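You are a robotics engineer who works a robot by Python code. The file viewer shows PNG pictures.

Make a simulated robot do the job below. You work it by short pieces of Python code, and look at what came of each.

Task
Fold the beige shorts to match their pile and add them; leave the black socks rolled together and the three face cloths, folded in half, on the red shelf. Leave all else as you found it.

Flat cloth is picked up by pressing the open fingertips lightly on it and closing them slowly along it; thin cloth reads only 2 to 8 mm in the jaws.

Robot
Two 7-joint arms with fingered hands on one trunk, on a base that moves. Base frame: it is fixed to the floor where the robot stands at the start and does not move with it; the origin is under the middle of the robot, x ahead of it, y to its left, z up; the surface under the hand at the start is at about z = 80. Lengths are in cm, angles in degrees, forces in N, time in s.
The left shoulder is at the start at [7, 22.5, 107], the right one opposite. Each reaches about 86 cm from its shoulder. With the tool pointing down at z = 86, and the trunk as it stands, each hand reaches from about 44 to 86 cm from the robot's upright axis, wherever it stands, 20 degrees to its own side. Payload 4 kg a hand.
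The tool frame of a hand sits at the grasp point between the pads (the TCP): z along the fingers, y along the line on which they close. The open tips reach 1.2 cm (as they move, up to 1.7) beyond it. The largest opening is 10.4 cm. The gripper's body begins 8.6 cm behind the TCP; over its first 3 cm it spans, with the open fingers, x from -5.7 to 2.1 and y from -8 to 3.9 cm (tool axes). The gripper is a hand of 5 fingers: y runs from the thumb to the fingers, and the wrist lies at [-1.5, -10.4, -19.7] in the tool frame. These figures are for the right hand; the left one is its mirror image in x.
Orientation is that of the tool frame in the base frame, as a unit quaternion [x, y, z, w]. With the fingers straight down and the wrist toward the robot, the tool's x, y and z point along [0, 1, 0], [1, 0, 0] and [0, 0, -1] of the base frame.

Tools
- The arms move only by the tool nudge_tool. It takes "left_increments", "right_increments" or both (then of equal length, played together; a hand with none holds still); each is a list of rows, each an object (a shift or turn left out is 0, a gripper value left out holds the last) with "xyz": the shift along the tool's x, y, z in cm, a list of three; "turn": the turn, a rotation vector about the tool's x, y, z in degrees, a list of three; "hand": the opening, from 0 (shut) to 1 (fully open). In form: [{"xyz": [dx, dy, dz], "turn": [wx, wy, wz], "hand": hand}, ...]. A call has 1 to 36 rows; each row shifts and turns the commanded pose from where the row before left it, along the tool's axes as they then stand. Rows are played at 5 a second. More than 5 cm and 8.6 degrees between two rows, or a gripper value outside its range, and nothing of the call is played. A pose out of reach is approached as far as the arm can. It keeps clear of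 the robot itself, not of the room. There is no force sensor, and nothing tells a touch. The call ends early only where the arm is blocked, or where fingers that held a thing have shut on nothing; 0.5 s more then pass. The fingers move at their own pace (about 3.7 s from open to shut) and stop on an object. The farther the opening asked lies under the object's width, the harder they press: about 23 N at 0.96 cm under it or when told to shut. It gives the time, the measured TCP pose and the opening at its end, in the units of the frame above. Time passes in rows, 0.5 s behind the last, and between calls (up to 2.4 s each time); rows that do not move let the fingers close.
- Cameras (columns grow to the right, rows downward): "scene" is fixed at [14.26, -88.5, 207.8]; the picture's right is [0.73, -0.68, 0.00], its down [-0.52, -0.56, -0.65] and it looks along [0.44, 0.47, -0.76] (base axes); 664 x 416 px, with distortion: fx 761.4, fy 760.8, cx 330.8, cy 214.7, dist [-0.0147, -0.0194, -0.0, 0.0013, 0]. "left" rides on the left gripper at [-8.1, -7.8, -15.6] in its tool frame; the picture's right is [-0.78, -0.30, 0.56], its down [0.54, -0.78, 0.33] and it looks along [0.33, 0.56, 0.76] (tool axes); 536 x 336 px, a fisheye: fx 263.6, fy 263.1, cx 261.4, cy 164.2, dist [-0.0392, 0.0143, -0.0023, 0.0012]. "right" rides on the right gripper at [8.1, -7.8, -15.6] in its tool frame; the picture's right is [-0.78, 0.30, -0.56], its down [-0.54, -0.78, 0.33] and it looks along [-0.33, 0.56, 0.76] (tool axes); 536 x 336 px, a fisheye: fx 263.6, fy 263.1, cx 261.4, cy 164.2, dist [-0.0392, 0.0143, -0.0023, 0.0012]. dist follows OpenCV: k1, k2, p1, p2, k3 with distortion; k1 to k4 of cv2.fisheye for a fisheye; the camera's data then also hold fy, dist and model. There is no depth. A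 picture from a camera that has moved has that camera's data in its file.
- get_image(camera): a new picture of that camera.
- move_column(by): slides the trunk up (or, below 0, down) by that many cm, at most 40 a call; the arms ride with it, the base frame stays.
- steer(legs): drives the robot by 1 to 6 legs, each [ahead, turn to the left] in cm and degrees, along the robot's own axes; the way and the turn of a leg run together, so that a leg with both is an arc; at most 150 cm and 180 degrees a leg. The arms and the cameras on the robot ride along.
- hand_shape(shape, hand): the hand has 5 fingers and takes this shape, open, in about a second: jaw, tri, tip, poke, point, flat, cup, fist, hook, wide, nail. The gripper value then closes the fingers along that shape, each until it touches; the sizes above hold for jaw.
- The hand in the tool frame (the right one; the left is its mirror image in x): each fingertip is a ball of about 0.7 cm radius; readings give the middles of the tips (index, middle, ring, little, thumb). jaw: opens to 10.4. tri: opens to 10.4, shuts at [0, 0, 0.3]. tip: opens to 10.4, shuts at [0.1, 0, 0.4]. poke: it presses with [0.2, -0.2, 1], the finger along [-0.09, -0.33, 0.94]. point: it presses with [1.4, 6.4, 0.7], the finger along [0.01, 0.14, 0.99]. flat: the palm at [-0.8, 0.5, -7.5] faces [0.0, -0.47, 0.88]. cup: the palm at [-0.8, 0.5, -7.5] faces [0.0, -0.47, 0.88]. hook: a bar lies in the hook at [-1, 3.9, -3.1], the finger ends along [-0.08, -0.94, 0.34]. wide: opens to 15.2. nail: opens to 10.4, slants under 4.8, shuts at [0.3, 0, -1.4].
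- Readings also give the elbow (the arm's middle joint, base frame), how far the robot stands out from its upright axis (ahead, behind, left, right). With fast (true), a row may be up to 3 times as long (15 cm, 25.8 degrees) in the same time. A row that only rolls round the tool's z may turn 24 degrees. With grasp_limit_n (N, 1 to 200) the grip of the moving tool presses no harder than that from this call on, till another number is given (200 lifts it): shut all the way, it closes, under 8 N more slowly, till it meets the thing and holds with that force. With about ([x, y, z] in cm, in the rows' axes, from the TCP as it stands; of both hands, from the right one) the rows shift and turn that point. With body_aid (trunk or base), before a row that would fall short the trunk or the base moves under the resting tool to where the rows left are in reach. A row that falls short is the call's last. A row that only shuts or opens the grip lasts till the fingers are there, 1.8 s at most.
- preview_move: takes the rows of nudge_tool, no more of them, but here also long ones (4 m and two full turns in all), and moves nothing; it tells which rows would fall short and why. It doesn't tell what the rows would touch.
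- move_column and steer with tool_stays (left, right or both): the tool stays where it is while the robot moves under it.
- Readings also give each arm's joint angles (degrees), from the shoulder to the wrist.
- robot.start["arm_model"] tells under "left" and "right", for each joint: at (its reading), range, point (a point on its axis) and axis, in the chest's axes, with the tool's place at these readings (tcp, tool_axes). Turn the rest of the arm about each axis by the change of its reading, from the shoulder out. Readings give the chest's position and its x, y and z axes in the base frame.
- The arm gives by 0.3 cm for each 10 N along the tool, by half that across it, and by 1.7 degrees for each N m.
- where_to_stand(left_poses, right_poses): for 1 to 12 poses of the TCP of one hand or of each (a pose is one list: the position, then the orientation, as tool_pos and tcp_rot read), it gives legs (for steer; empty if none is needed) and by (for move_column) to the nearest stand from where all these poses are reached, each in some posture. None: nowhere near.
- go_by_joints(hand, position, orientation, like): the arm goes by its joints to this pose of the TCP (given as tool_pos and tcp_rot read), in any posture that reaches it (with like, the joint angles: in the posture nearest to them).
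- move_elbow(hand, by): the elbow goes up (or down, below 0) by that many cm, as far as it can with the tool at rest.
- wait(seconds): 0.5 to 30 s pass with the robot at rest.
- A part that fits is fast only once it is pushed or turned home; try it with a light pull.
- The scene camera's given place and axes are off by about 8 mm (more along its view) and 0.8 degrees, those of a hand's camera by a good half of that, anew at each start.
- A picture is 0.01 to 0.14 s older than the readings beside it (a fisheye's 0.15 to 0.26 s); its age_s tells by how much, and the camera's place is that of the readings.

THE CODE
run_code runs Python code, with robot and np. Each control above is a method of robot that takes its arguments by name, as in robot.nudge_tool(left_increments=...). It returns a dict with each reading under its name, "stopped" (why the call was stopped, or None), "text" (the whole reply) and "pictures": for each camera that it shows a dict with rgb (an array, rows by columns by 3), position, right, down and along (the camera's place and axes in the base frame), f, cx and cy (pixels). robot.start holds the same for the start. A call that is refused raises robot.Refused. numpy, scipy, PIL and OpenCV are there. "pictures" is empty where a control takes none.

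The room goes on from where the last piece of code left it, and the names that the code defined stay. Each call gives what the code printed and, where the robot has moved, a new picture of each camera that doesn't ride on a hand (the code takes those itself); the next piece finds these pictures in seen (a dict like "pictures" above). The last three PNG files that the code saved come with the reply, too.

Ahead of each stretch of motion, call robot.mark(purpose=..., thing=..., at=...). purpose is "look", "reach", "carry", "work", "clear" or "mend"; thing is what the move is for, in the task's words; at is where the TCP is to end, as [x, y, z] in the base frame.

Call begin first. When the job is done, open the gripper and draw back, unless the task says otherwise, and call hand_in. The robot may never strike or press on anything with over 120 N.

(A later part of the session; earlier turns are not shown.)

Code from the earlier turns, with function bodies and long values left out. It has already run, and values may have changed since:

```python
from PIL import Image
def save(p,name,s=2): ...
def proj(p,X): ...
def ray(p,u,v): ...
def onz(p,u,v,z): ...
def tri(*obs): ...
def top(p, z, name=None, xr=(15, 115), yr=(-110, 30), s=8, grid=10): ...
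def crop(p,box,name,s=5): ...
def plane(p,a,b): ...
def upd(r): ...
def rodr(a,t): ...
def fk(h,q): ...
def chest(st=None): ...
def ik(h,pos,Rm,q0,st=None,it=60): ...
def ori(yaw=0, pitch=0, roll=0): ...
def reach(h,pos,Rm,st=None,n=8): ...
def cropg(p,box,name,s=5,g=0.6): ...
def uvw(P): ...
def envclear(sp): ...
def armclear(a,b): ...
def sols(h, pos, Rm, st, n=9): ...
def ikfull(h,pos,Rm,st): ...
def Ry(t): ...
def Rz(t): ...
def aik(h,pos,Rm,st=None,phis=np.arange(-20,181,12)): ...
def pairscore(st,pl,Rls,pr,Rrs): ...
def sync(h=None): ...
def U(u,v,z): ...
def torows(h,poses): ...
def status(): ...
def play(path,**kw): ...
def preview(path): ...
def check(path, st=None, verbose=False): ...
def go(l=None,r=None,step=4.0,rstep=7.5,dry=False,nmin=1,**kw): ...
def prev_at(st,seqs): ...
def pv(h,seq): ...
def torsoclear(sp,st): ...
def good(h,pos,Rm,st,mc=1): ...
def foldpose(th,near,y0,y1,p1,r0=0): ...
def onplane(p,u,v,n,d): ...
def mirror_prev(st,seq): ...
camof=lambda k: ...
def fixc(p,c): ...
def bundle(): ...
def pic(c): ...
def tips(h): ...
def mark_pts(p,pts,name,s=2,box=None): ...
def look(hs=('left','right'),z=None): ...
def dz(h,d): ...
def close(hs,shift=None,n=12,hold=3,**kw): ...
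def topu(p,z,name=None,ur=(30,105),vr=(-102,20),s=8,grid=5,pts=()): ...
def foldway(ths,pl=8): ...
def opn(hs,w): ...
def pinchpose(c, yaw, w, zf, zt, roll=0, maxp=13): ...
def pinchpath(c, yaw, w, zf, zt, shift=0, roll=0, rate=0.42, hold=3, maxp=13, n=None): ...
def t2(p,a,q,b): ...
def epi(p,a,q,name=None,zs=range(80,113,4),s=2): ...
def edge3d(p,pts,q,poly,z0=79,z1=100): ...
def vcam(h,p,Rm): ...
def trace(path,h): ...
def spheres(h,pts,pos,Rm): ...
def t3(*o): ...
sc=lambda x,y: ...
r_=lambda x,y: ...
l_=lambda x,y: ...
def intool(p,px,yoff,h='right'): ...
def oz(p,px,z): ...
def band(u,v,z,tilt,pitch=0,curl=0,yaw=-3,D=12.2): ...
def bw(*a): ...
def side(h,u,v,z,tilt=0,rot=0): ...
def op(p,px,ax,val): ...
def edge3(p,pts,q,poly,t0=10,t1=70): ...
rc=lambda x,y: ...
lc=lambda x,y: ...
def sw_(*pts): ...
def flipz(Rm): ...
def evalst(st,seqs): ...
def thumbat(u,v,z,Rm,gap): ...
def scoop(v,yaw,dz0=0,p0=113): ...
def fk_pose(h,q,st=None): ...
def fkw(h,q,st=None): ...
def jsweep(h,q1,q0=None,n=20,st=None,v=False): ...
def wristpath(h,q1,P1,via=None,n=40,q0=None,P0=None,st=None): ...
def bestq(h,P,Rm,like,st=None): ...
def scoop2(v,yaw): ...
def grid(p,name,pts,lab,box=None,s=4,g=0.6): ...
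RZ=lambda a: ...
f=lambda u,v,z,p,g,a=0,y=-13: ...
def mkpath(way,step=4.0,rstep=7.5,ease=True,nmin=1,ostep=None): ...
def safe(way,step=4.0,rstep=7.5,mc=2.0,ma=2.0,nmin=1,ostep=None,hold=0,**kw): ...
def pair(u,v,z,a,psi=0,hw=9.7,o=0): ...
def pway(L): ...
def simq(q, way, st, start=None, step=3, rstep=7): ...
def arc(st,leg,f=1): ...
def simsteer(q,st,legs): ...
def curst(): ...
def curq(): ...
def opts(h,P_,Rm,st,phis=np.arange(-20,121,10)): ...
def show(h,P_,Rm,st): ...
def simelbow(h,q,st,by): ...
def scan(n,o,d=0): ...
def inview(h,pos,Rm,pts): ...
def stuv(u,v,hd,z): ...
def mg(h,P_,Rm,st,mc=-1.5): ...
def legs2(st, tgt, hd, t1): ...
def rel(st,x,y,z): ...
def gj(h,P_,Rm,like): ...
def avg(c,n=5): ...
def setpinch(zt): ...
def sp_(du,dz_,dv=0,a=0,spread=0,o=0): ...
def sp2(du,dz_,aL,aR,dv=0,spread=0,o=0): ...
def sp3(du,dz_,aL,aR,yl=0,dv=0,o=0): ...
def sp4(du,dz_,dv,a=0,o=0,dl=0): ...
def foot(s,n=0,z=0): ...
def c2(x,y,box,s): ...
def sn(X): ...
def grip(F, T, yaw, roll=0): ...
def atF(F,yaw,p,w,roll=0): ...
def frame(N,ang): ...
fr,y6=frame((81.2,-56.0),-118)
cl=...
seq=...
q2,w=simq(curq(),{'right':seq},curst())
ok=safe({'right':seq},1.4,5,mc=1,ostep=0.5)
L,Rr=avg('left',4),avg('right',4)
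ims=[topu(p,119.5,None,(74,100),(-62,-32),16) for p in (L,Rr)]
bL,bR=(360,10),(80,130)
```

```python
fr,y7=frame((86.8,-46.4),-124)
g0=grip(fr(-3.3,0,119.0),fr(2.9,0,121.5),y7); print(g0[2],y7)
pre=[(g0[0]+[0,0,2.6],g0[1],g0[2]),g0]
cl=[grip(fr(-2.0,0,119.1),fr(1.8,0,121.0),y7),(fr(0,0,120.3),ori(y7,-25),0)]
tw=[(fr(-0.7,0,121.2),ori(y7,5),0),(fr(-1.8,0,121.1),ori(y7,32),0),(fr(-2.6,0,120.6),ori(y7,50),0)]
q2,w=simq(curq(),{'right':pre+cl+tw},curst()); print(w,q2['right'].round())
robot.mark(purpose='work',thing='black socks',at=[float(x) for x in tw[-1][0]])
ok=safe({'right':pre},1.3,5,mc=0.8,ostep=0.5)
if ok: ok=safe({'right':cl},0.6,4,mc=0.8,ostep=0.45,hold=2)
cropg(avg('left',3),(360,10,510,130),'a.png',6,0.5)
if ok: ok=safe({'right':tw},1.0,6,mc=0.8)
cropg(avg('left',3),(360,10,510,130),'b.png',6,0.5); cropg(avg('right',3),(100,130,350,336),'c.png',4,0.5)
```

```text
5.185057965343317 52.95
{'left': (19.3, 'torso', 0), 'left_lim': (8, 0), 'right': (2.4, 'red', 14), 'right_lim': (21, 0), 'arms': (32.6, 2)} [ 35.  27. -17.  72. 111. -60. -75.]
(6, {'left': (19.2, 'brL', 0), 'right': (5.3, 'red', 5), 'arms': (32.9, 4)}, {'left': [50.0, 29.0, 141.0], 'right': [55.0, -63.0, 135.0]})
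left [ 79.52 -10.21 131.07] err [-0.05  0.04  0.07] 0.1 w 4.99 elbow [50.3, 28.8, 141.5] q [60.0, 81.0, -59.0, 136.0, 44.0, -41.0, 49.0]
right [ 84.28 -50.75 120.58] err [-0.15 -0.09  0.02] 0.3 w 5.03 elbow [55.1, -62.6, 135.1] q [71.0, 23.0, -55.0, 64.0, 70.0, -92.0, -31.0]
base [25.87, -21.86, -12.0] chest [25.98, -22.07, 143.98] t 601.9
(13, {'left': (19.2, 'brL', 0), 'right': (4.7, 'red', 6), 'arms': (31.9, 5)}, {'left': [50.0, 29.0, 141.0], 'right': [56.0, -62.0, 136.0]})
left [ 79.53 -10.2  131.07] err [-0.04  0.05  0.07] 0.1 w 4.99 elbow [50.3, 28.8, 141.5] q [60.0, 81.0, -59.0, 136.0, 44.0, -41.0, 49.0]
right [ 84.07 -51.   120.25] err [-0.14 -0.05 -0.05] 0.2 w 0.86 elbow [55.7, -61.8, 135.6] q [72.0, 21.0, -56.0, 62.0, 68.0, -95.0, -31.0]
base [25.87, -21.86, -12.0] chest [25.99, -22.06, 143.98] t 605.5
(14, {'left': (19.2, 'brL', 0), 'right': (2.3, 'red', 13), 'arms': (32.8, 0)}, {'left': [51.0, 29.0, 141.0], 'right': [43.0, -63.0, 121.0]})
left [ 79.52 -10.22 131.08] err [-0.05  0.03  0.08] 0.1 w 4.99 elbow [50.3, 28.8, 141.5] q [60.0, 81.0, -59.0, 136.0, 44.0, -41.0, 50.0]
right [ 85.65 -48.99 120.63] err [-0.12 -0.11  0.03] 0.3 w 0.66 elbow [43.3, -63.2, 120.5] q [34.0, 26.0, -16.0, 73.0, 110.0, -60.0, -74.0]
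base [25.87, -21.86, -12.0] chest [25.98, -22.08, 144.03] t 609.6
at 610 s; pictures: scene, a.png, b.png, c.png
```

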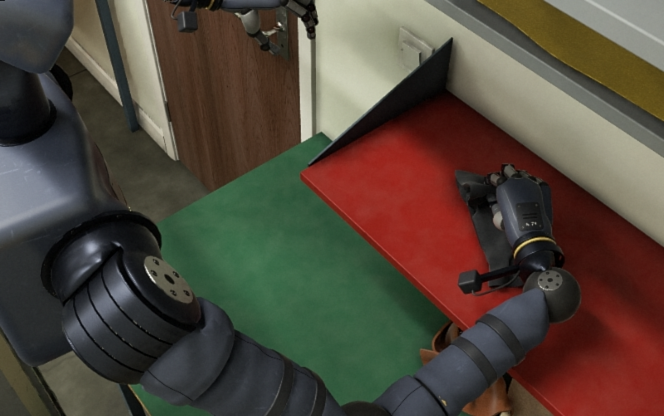

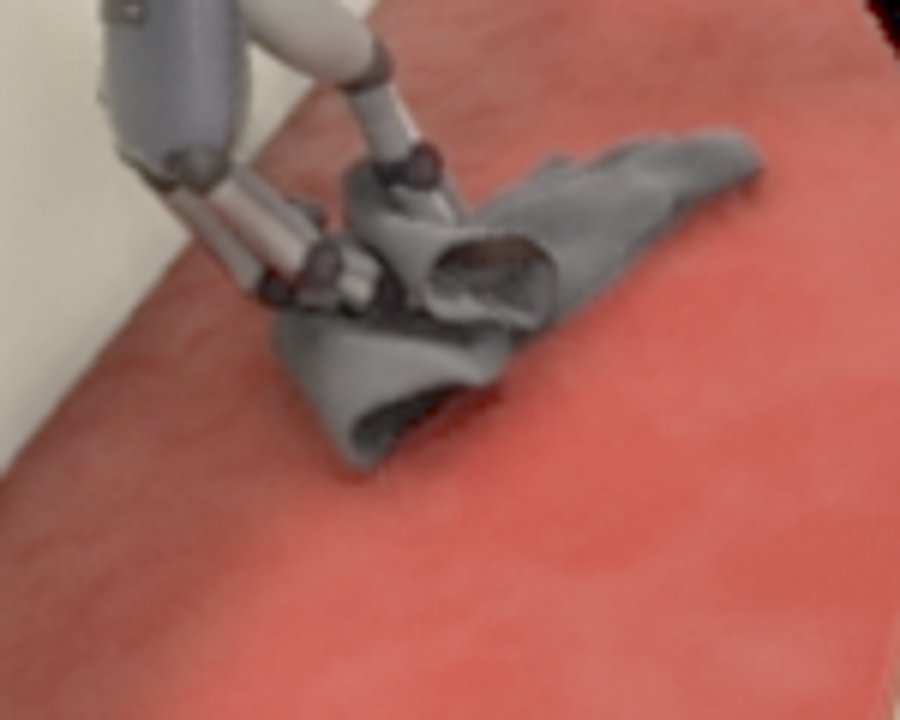

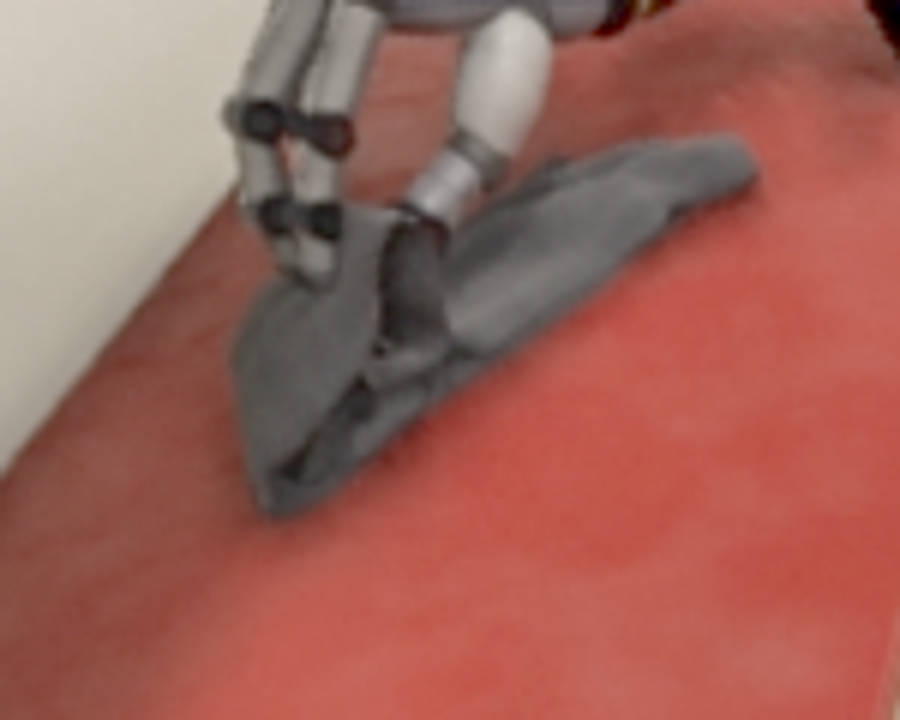

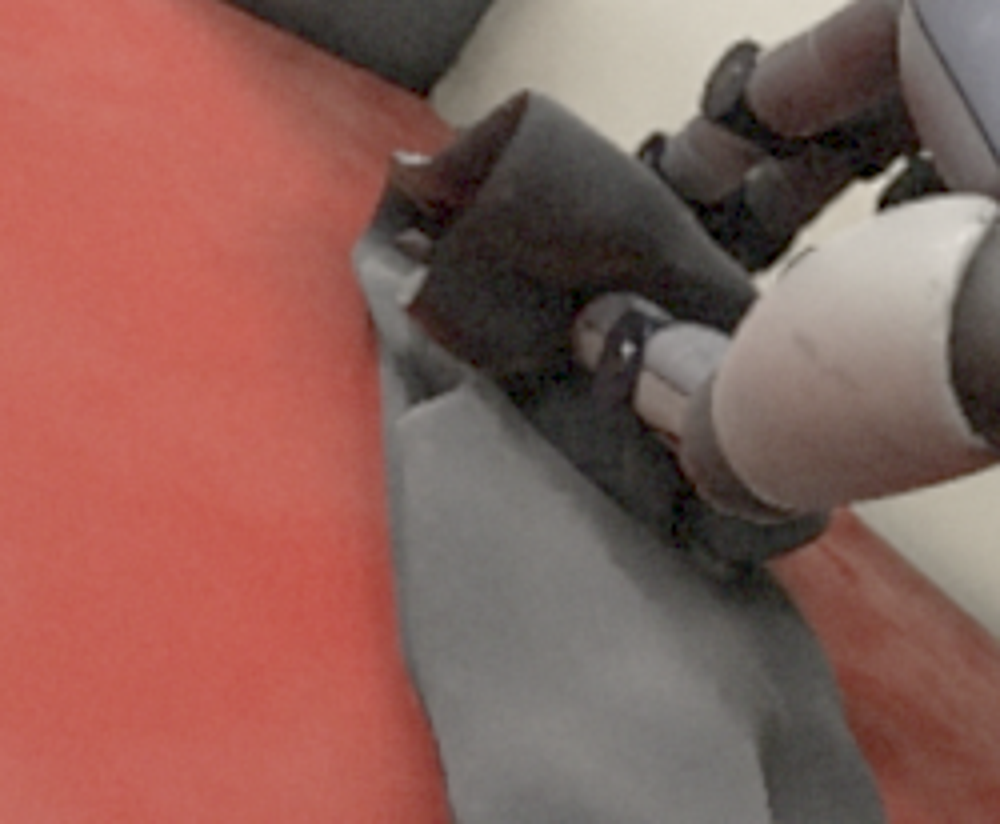

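```python
print(status())
```

```text
left [ 79.52 -10.22 131.08] err [-0.05  0.03  0.08] 0.1 w 4.99 elbow [50.3, 28.8, 141.5] q [60.0, 81.0, -59.0, 136.0, 44.0, -41.0, 50.0]
right [ 85.65 -48.99 120.63] err [-0.12 -0.11  0.03] 0.3 w 0.66 elbow [43.3, -63.2, 120.5] q [34.0, 26.0, -16.0, 73.0, 110.0, -60.0, -74.0]
base [25.87, -21.86, -12.0] chest [25.98, -22.08, 144.03] t 609.6
None
at 610 s; pictures: none, as the robot has not moved
```

```python
L=avg('left',4); Rr=avg('right',4); S=avg('scene',4)
cropg(L,(330,0,536,150),'a.png',5,0.6)
cropg(Rr,(100,0,436,260),'b.png',3,0.6)
cropg(S,(0,0,664,416),'c.png',2,0.8)
print([uvw(t).round(1) for t in tips('right')])
```

```text
[array([ 88.2, -42.9, 121.4]), array([ 89.8, -44.1, 121.4]), array([ 90.7, -45.6, 121.1]), array([ 91.4, -47.1, 122. ]), array([ 87.7, -44.4, 120.2])]
at 610 s; pictures: a.png, b.png, c.png
```

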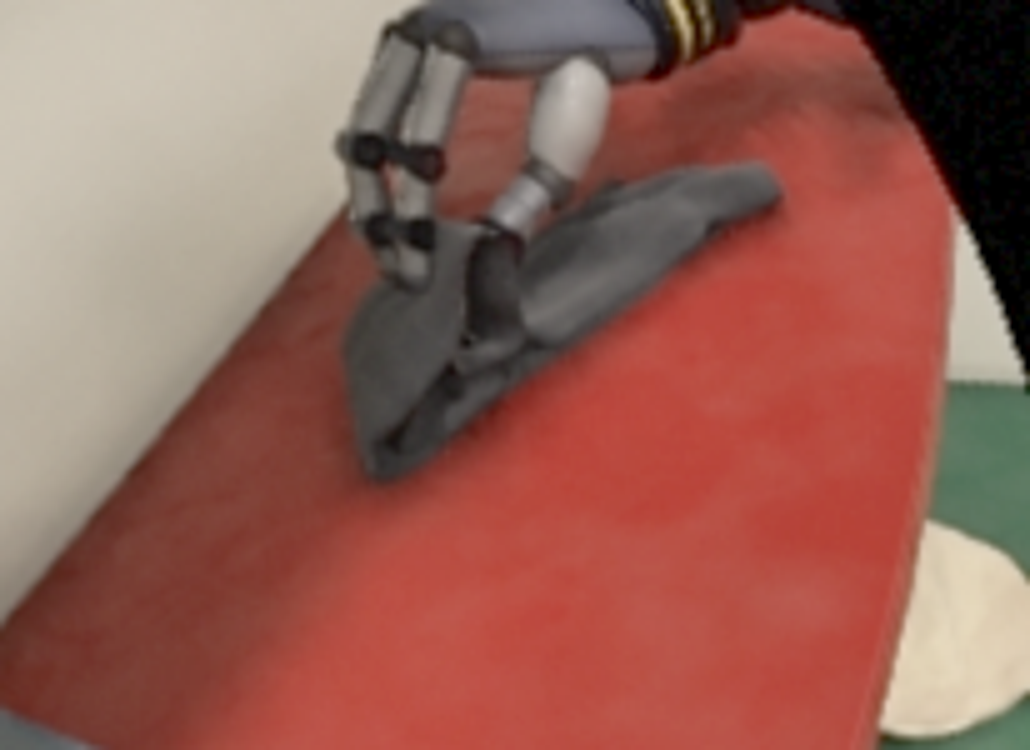

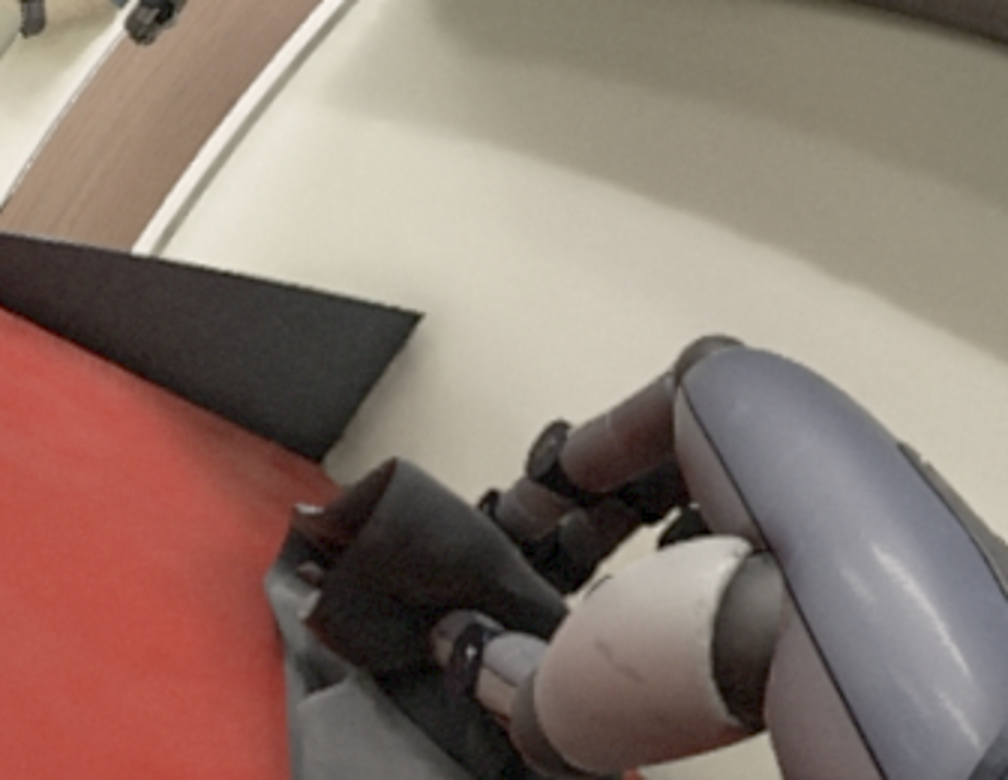

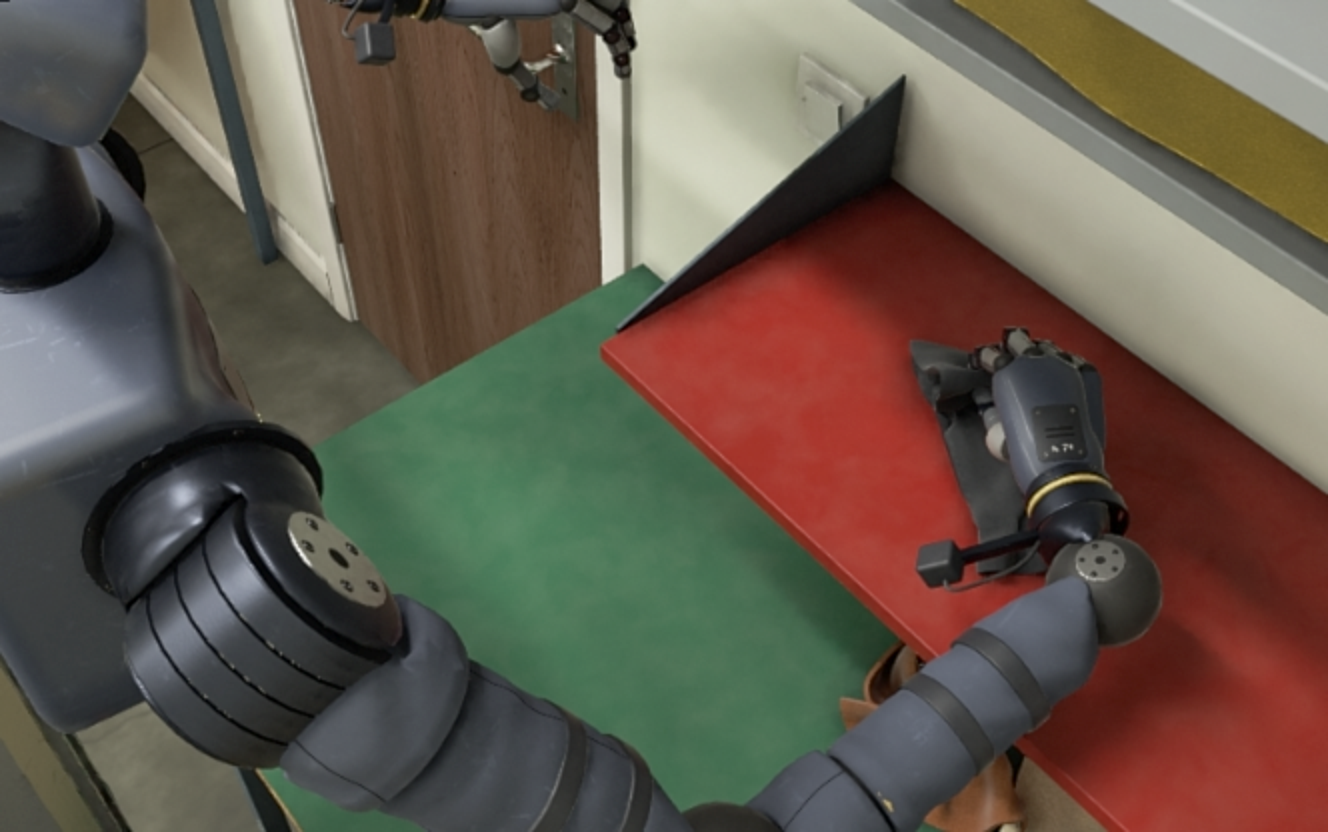

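```python
box=(330,0,536,150)
def sn(p):
    d=np.array([np.cos(np.radians(-124)),np.sin(np.radians(-124))]); n=np.array([-d[1],d[0]]); a=np.array(p[:2])-np.array([86.8,-46.4]); return np.r_[a@d,a@n,p[2]].round(1)
for nm,xy in [('loop tip',(378,478)),('cuff near',(780,205)),('cuff far',(745,165)),('tail near mid',(600,325)),('tail near core',(500,395))]:
    p=op(L,c2(*xy,box,5),2,117.2); print(nm,p,sn(p))
print([sn(uvw(t)) for t in tips('right')])
topu(S,117.3,'a.png',ur=(70,100),vr=(-65,-30),s=26)
cropg(S,(440,150,560,300),'b.png',7,0.55)
cropg(L,(380,20,470,110),'c.png',10,0.5)
```

```text
loop tip [ 89.8 -36.6 117.2] [ -9.8  -3.  117.2]
cuff near [ 77.5 -54.3 117.2] [ 11.7  -3.3 117.2]
cuff far [ 79.6 -58.3 117.2] [ 13.9   0.7 117.2]
tail near mid [ 83.7 -45.8 117.2] [  1.2  -2.9 117.2]
tail near core [ 86.6 -41.4 117.2] [ -4.   -3.  117.2]
[array([ -3.7,  -0.8, 121.4]), array([ -3.6,   1.2, 121.4]), array([ -2.9,   2.8, 121.1]), array([ -2. ,   4.2, 122. ]), array([ -2.2,  -0.4, 120.2])]
at 610 s; pictures: a.png, b.png, c.png
```

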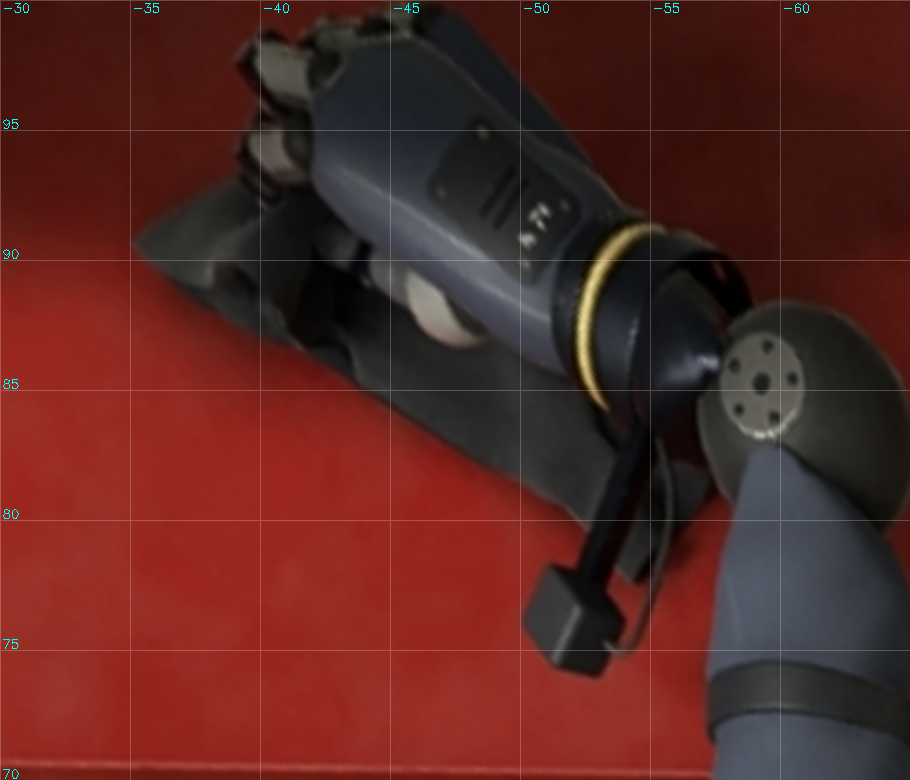

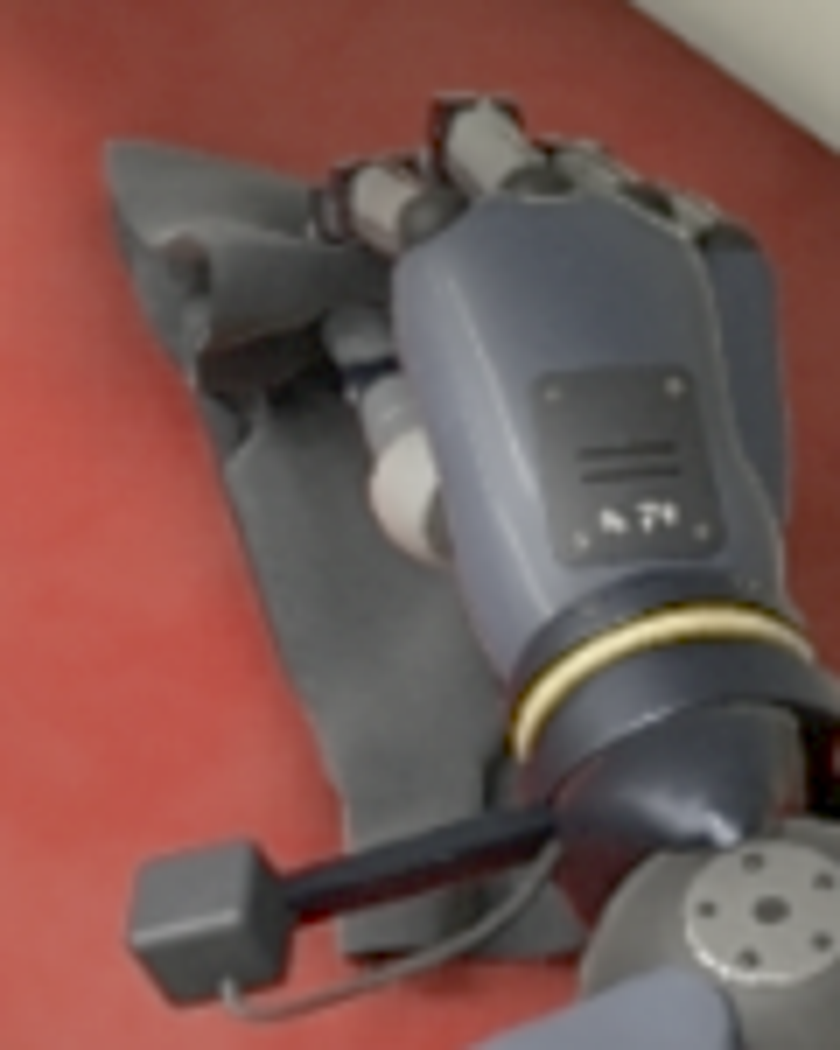

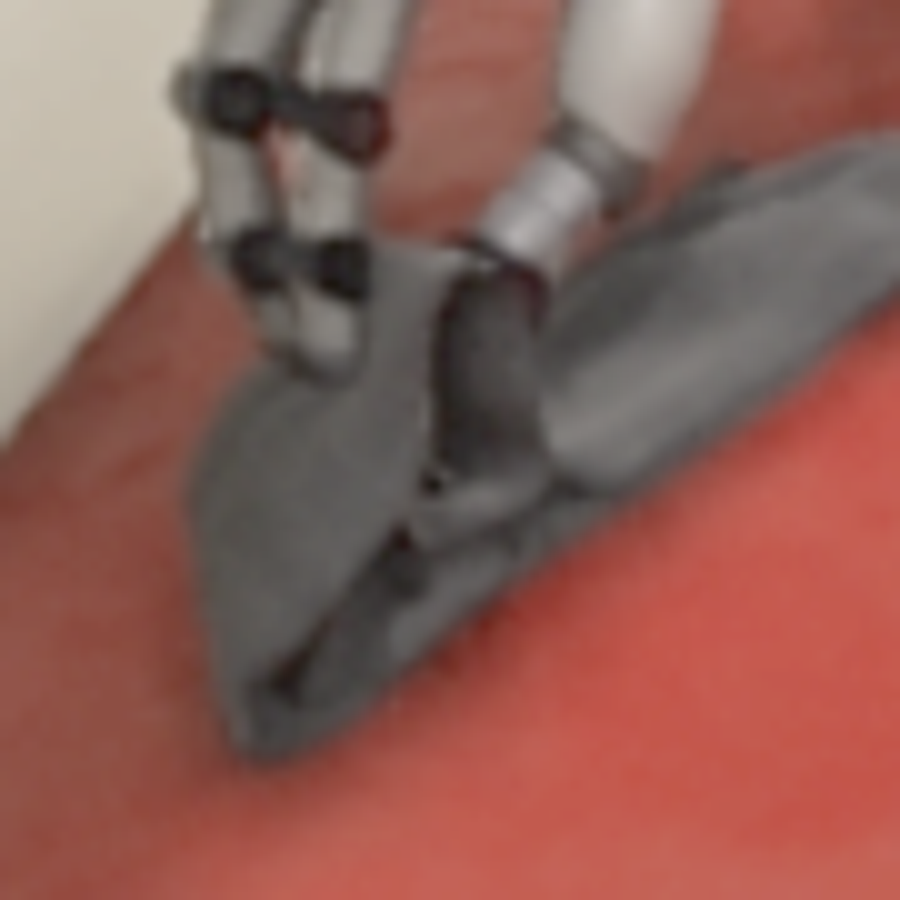

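```python
fr,y7=frame((86.8,-46.4),-124)
print(y7, op(L,(798,136),2,117.6), sn(op(L,(798,136),2,117.6)))
robot.mark(purpose='work',thing='black socks',at=fr(1.6,0,120.5).tolist())
ok=safe({'right':[(fr(1.6,0,120.5),ori(y7,50),0)]},step=1.2,mc=0.5)
L=avg('left',4); Rr=avg('right',4); S=avg('scene',4)
cropg(L,(380,10,490,120),'a.png',9,0.5)
cropg(Rr,(100,0,436,260),'b.png',3,0.6)
cropg(S,(440,150,560,300),'c.png',7,0.55)
```

```text
52.95 [ 95.6 -45.7 117.6] [ -5.5   6.9 117.6]
(5, {'left': (19.2, 'brL', 0), 'right': (2.3, 'red', 0), 'arms': (39.7, 0)}, {'left': [50.0, 29.0, 141.0], 'right': [41.0, -65.0, 120.0]})
left [ 79.52 -10.22 131.08] err [-0.05  0.03  0.08] 0.1 w 4.99 elbow [50.3, 28.8, 141.5] q [60.0, 81.0, -59.0, 136.0, 44.0, -41.0, 49.0]
right [ 83.11 -52.31 120.51] err [-0.13 -0.08  0.01] 0.3 w 0.66 elbow [40.9, -65.1, 120.5] q [31.0, 31.0, -13.0, 75.0, 114.0, -63.0, -75.0]
base [25.87, -21.86, -12.0] chest [25.98, -22.08, 143.96] t 611.0
at 611 s; pictures: scene, a.png, b.png, c.png
```

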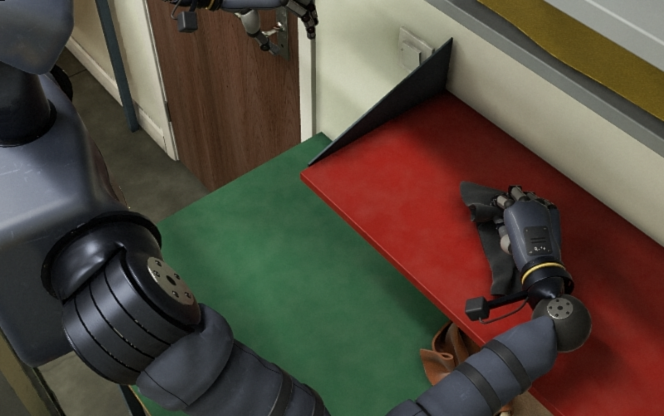

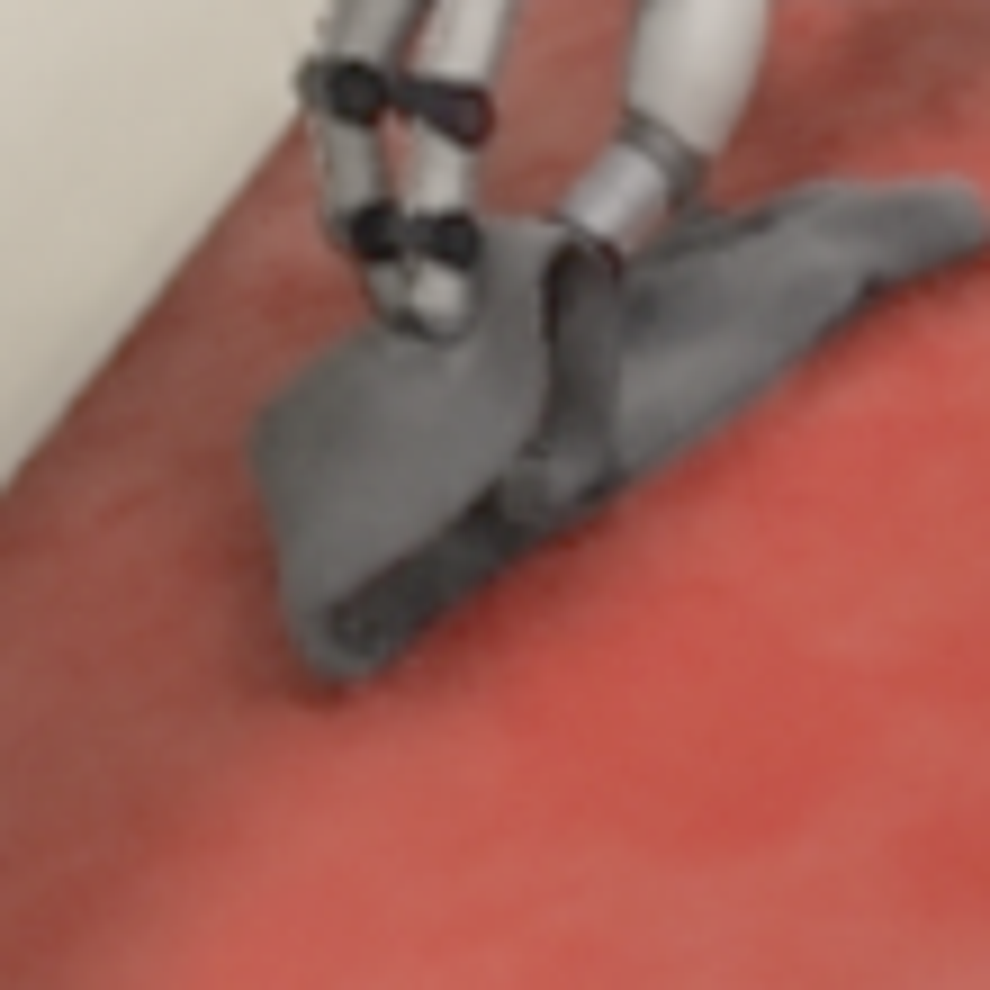

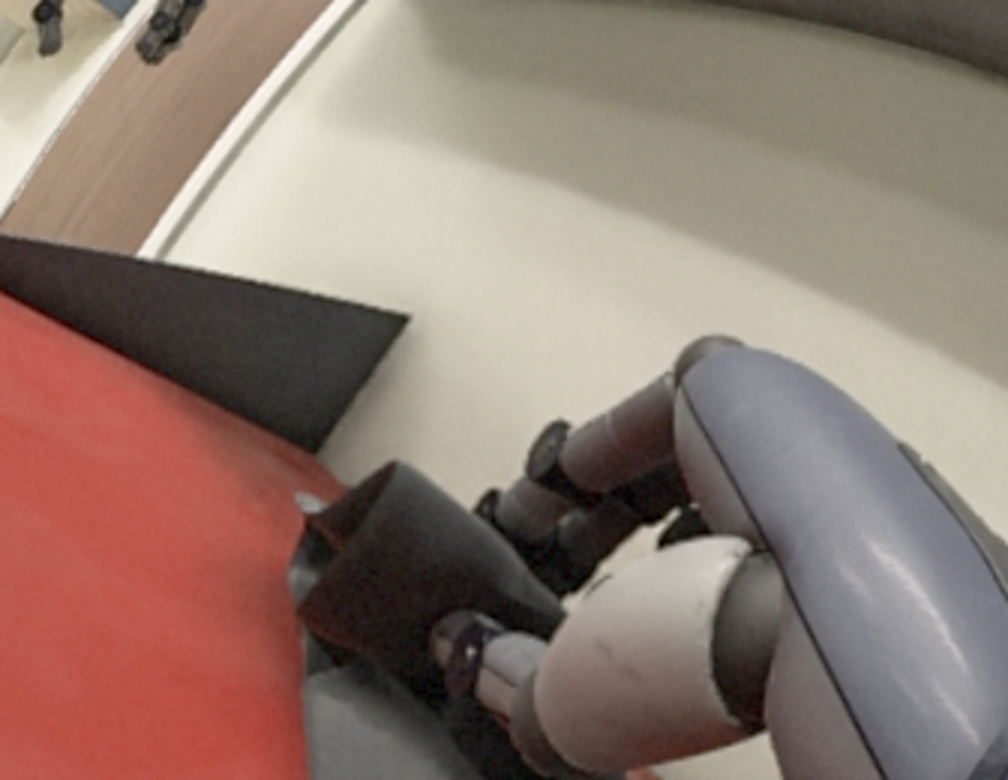

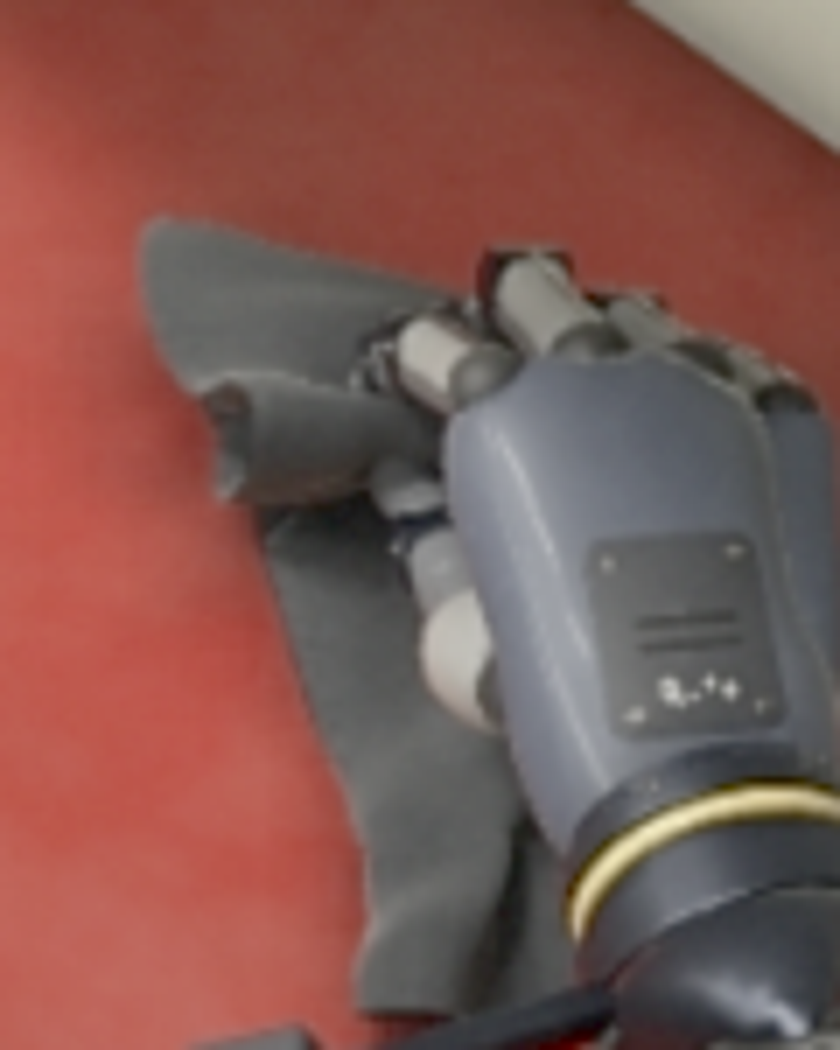

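```python
box=(380,10,490,120)
for nm,xy,z in [('near nose',(335,675),117.2),('far nose',(252,435),118.0),('cuff near',(985,235),117.2),('core bottom near',(560,510),118.3)]:
    p=op(L,c2(*xy,box,9),2,z); print(nm,p,sn(p))
bs=(440,150,560,300)
print(sn(t2(L,c2(580,245,box,9),S,c2(225,490,bs,7))[0]), t2(L,c2(580,245,box,9),S,c2(225,490,bs,7)))
for xy in [(150,225),(300,255),(450,297)]:
    p=op(S,c2(*xy,bs,7),2,118); print(p,sn(p))
way={'right':[(fr(-0.5,0,122.4),ori(y7-2,50),0),(fr(-3.5,0,123.0),ori(y7-5,50),0),(fr(-6.2,0,121.6),ori(y7-8,50),0),(fr(-6.8,0,120.6),ori(y7-8,50),0)]}
p=mkpath(way,1.2); print(check(p),preview(p)[:200])
```

```text
near nose [ 88.7 -39.7 117.2] [ -6.6  -2.2 117.2]
far nose [ 94.3 -48.6 118. ] [ -2.4   7.4 118. ]
cuff near [ 76.9 -56.3 117.2] [ 13.7  -2.7 117.2]
core bottom near [ 84.2 -43.5 118.3] [ -1.   -3.8 118.3]
[  2.4  -3.8 122.1] (array([ 82.3, -46.3, 122.1]), 0.66)
[ 88.9 -38.  118. ] [ -8.1  -3.  118. ]
[ 90.9 -40.8 118. ] [ -6.9   0.3 118. ]
[ 92.5 -43.9 118. ] [ -5.3   3.3 118. ]
(10, {'left': (19.2, 'brL', 0), 'right': (2.1, 'red', 9), 'arms': (36.3, 8)}, {'left': [50.0, 29.0, 141.0], 'right': [43.0, -62.0, 119.0]}) every row is in reach
right fingertips at the last pose, as now bent (base frame): [[88.6, -44.2, 121.4], [89.8, -45.6, 121.4], [90.5, -47.3, 121.0], [90.8, -48.9, 121.9], [87.8, -45.6, 120.2]]
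at 611 s; pictures: scene
```

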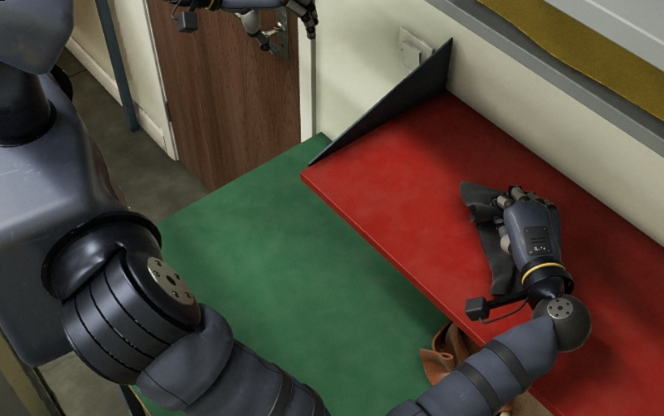

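```python
way={'right':[(fr(-0.5,0,122.6),ori(y7-2,50),0),(fr(-3.5,0.3,123.5),ori(y7-5,50),0),(fr(-6.6,0.8,122.2),ori(y7-9,50),0),(fr(-7.4,1.0,120.7),ori(y7-10,50),0)]}
robot.mark(purpose='mend',thing='black socks',at=fr(-7.4,1.0,120.7).tolist())
ok=safe(way,step=1.3,mc=0.5)
L=avg('left',4); Rr=avg('right',4); S=avg('scene',4)
cropg(L,(370,10,490,120),'a.png',8,0.5)
cropg(Rr,(100,60,436,336),'b.png',3,0.6)
cropg(S,(440,150,560,300),'c.png',7,0.55)
```

```text
(10, {'left': (19.2, 'brL', 0), 'right': (2.2, 'red', 9), 'arms': (36.5, 8)}, {'left': [50.0, 29.0, 141.0], 'right': [44.0, -61.0, 120.0]})
left [ 79.51 -10.22 131.08] err [-0.06  0.03  0.08] 0.1 w 4.99 elbow [50.3, 28.8, 141.5] q [60.0, 81.0, -59.0, 136.0, 44.0, -41.0, 49.0]
right [ 89.34 -45.69 120.67] err [-0.12 -0.04 -0.03] 0.2 w 0.66 elbow [43.9, -61.3, 119.5] q [34.0, 23.0, -19.0, 78.0, 101.0, -45.0, -66.0]
base [25.87, -21.86, -12.0] chest [25.97, -22.09, 143.96] t 613.5
at 613 s; pictures: scene, a.png, b.png, c.png
```

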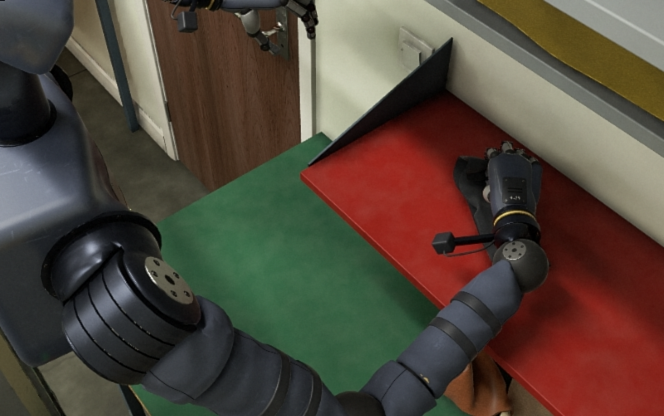

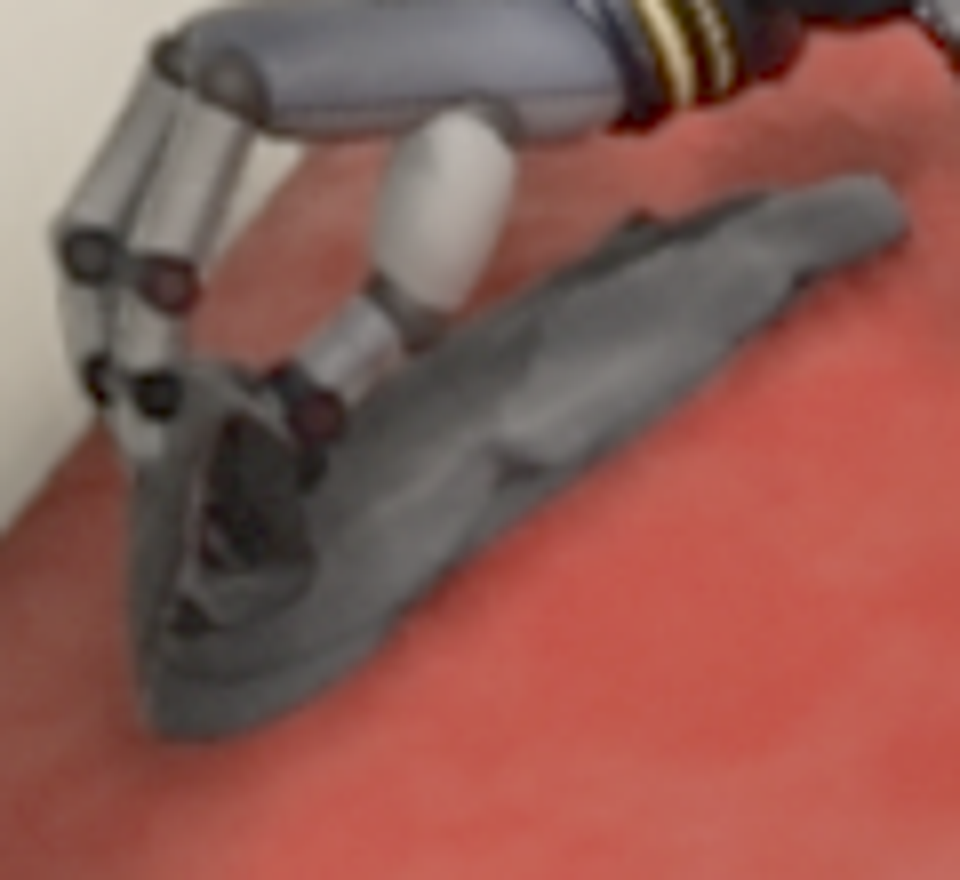

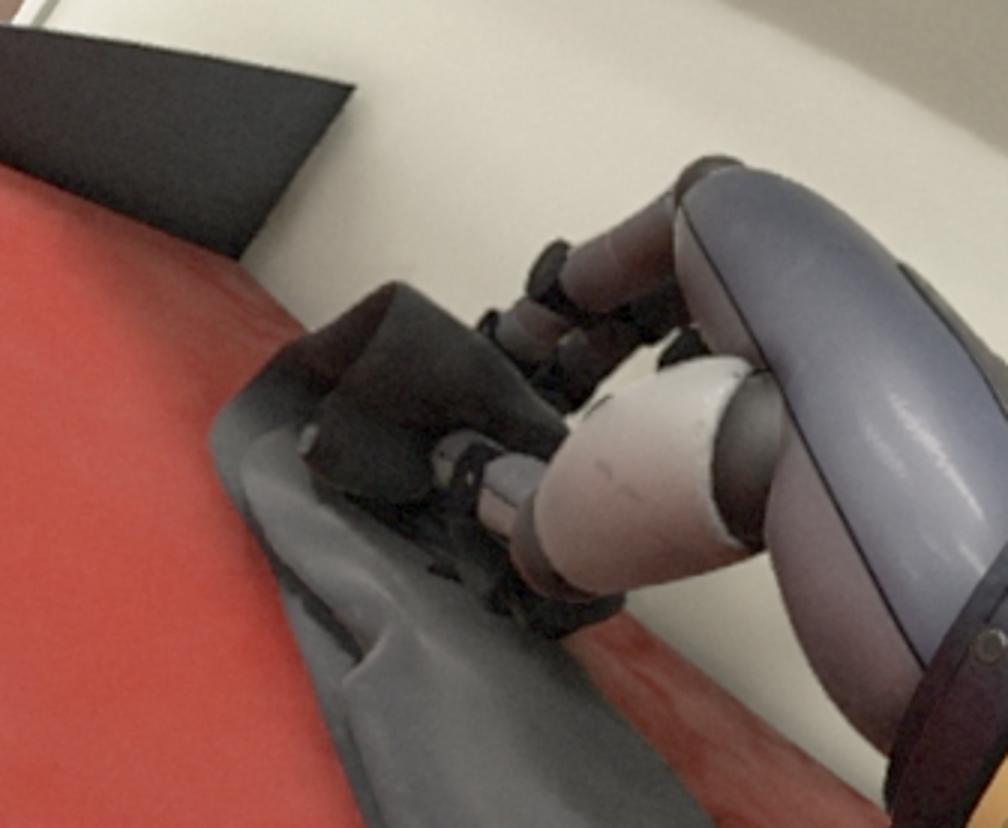

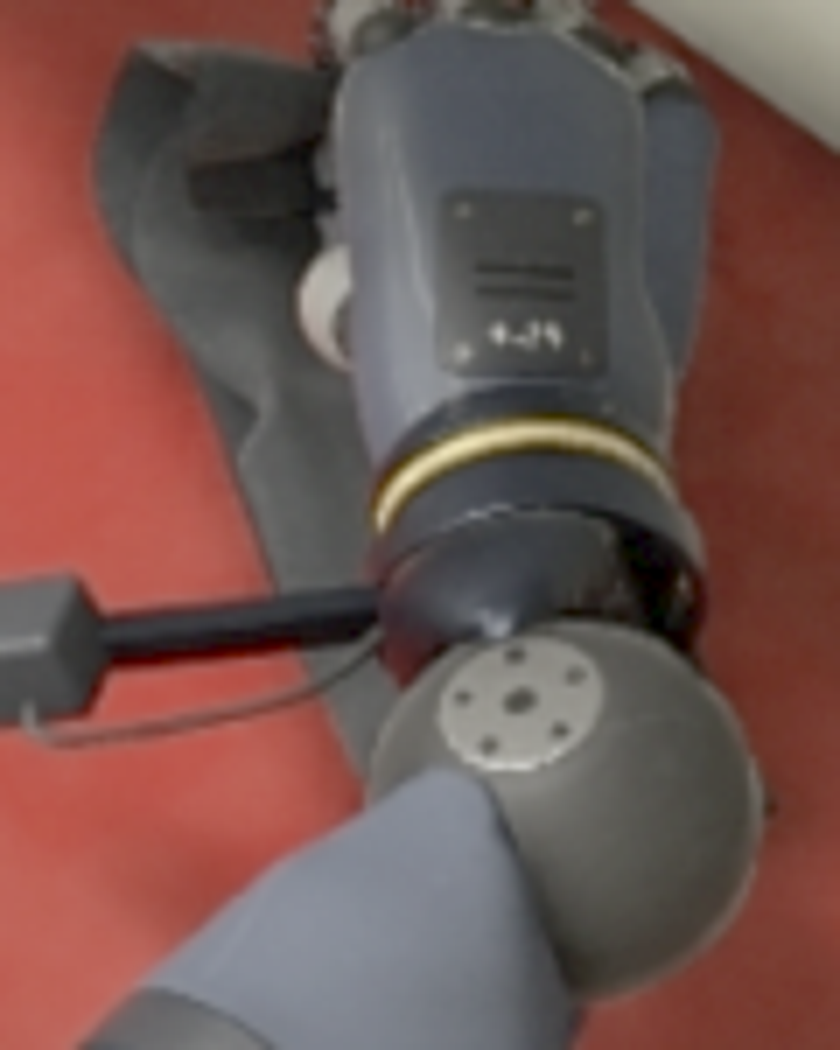

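```python
y8=y7-8
way={'right':[(fr(-4.8,0.9,120.0),ori(y8,48),0),
  grip(fr(-5.2,0.9,120.7),fr(-2.9,0.7,119.3),y8),
  grip(fr(-4.2,0.9,120.7),fr(0.2,0.4,119.3),y8),
  grip(fr(-3.2,0.9,120.5),fr(3.0,0.2,119.6),y8)]}
for w in way['right']: print(uvw(w[0]).round(1),np.degrees(np.arcsin(w[1][2,1])).round(),np.round(w[2],1))
robot.mark(purpose='work',thing='black socks',at=way['right'][-1][0].tolist())
ok=safe(way,step=1.0,rstep=5,mc=0.5,ostep=0.5)
L=avg('left',4); Rr=avg('right',4); S=avg('scene',4)
cropg(L,(370,10,490,120),'a.png',8,0.5)
cropg(Rr,(100,60,436,336),'b.png',3,0.6)
cropg(S,(440,130,560,280),'c.png',7,0.55)
print([sn(uvw(t)) for t in tips('right')])
```

```text
[ 90.2 -42.9 120. ] 48.0 0
[ 89.6 -43.6 120.3] 34.0 1.2
[ 88.4 -45.1 120.4] 19.0 3.1
[ 87.2 -46.6 120.4] 9.0 4.8
(14, {'left': (19.2, 'brL', 0), 'right': (2.0, 'red', 2), 'arms': (36.8, 0)}, {'left': [50.0, 29.0, 141.0], 'right': [47.0, -68.0, 129.0]})
left [ 79.52 -10.22 131.07] err [-0.05  0.03  0.07] 0.1 w 4.99 elbow [50.3, 28.8, 141.4] q [60.0, 81.0, -59.0, 136.0, 44.0, -41.0, 49.0]
right [ 84.52 -51.22 120.43] err [-0.12 -0.07  0.02] 0.4 w 4.72 elbow [47.1, -68.2, 129.1] q [54.0, 36.0, -40.0, 82.0, 78.0, -69.0, -30.0]
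base [25.87, -21.86, -12.0] chest [25.98, -22.08, 143.9] t 616.6
[array([ -3.1,   0.3, 120.5]), array([ -2.9,   1.9, 120.5]), array([ -2.7,   3.6, 120.9]), array([ -2.5,   5. , 122.2]), array([  3.1,   0. , 119.6])]
at 617 s; pictures: scene, a.png, b.png, c.png
```

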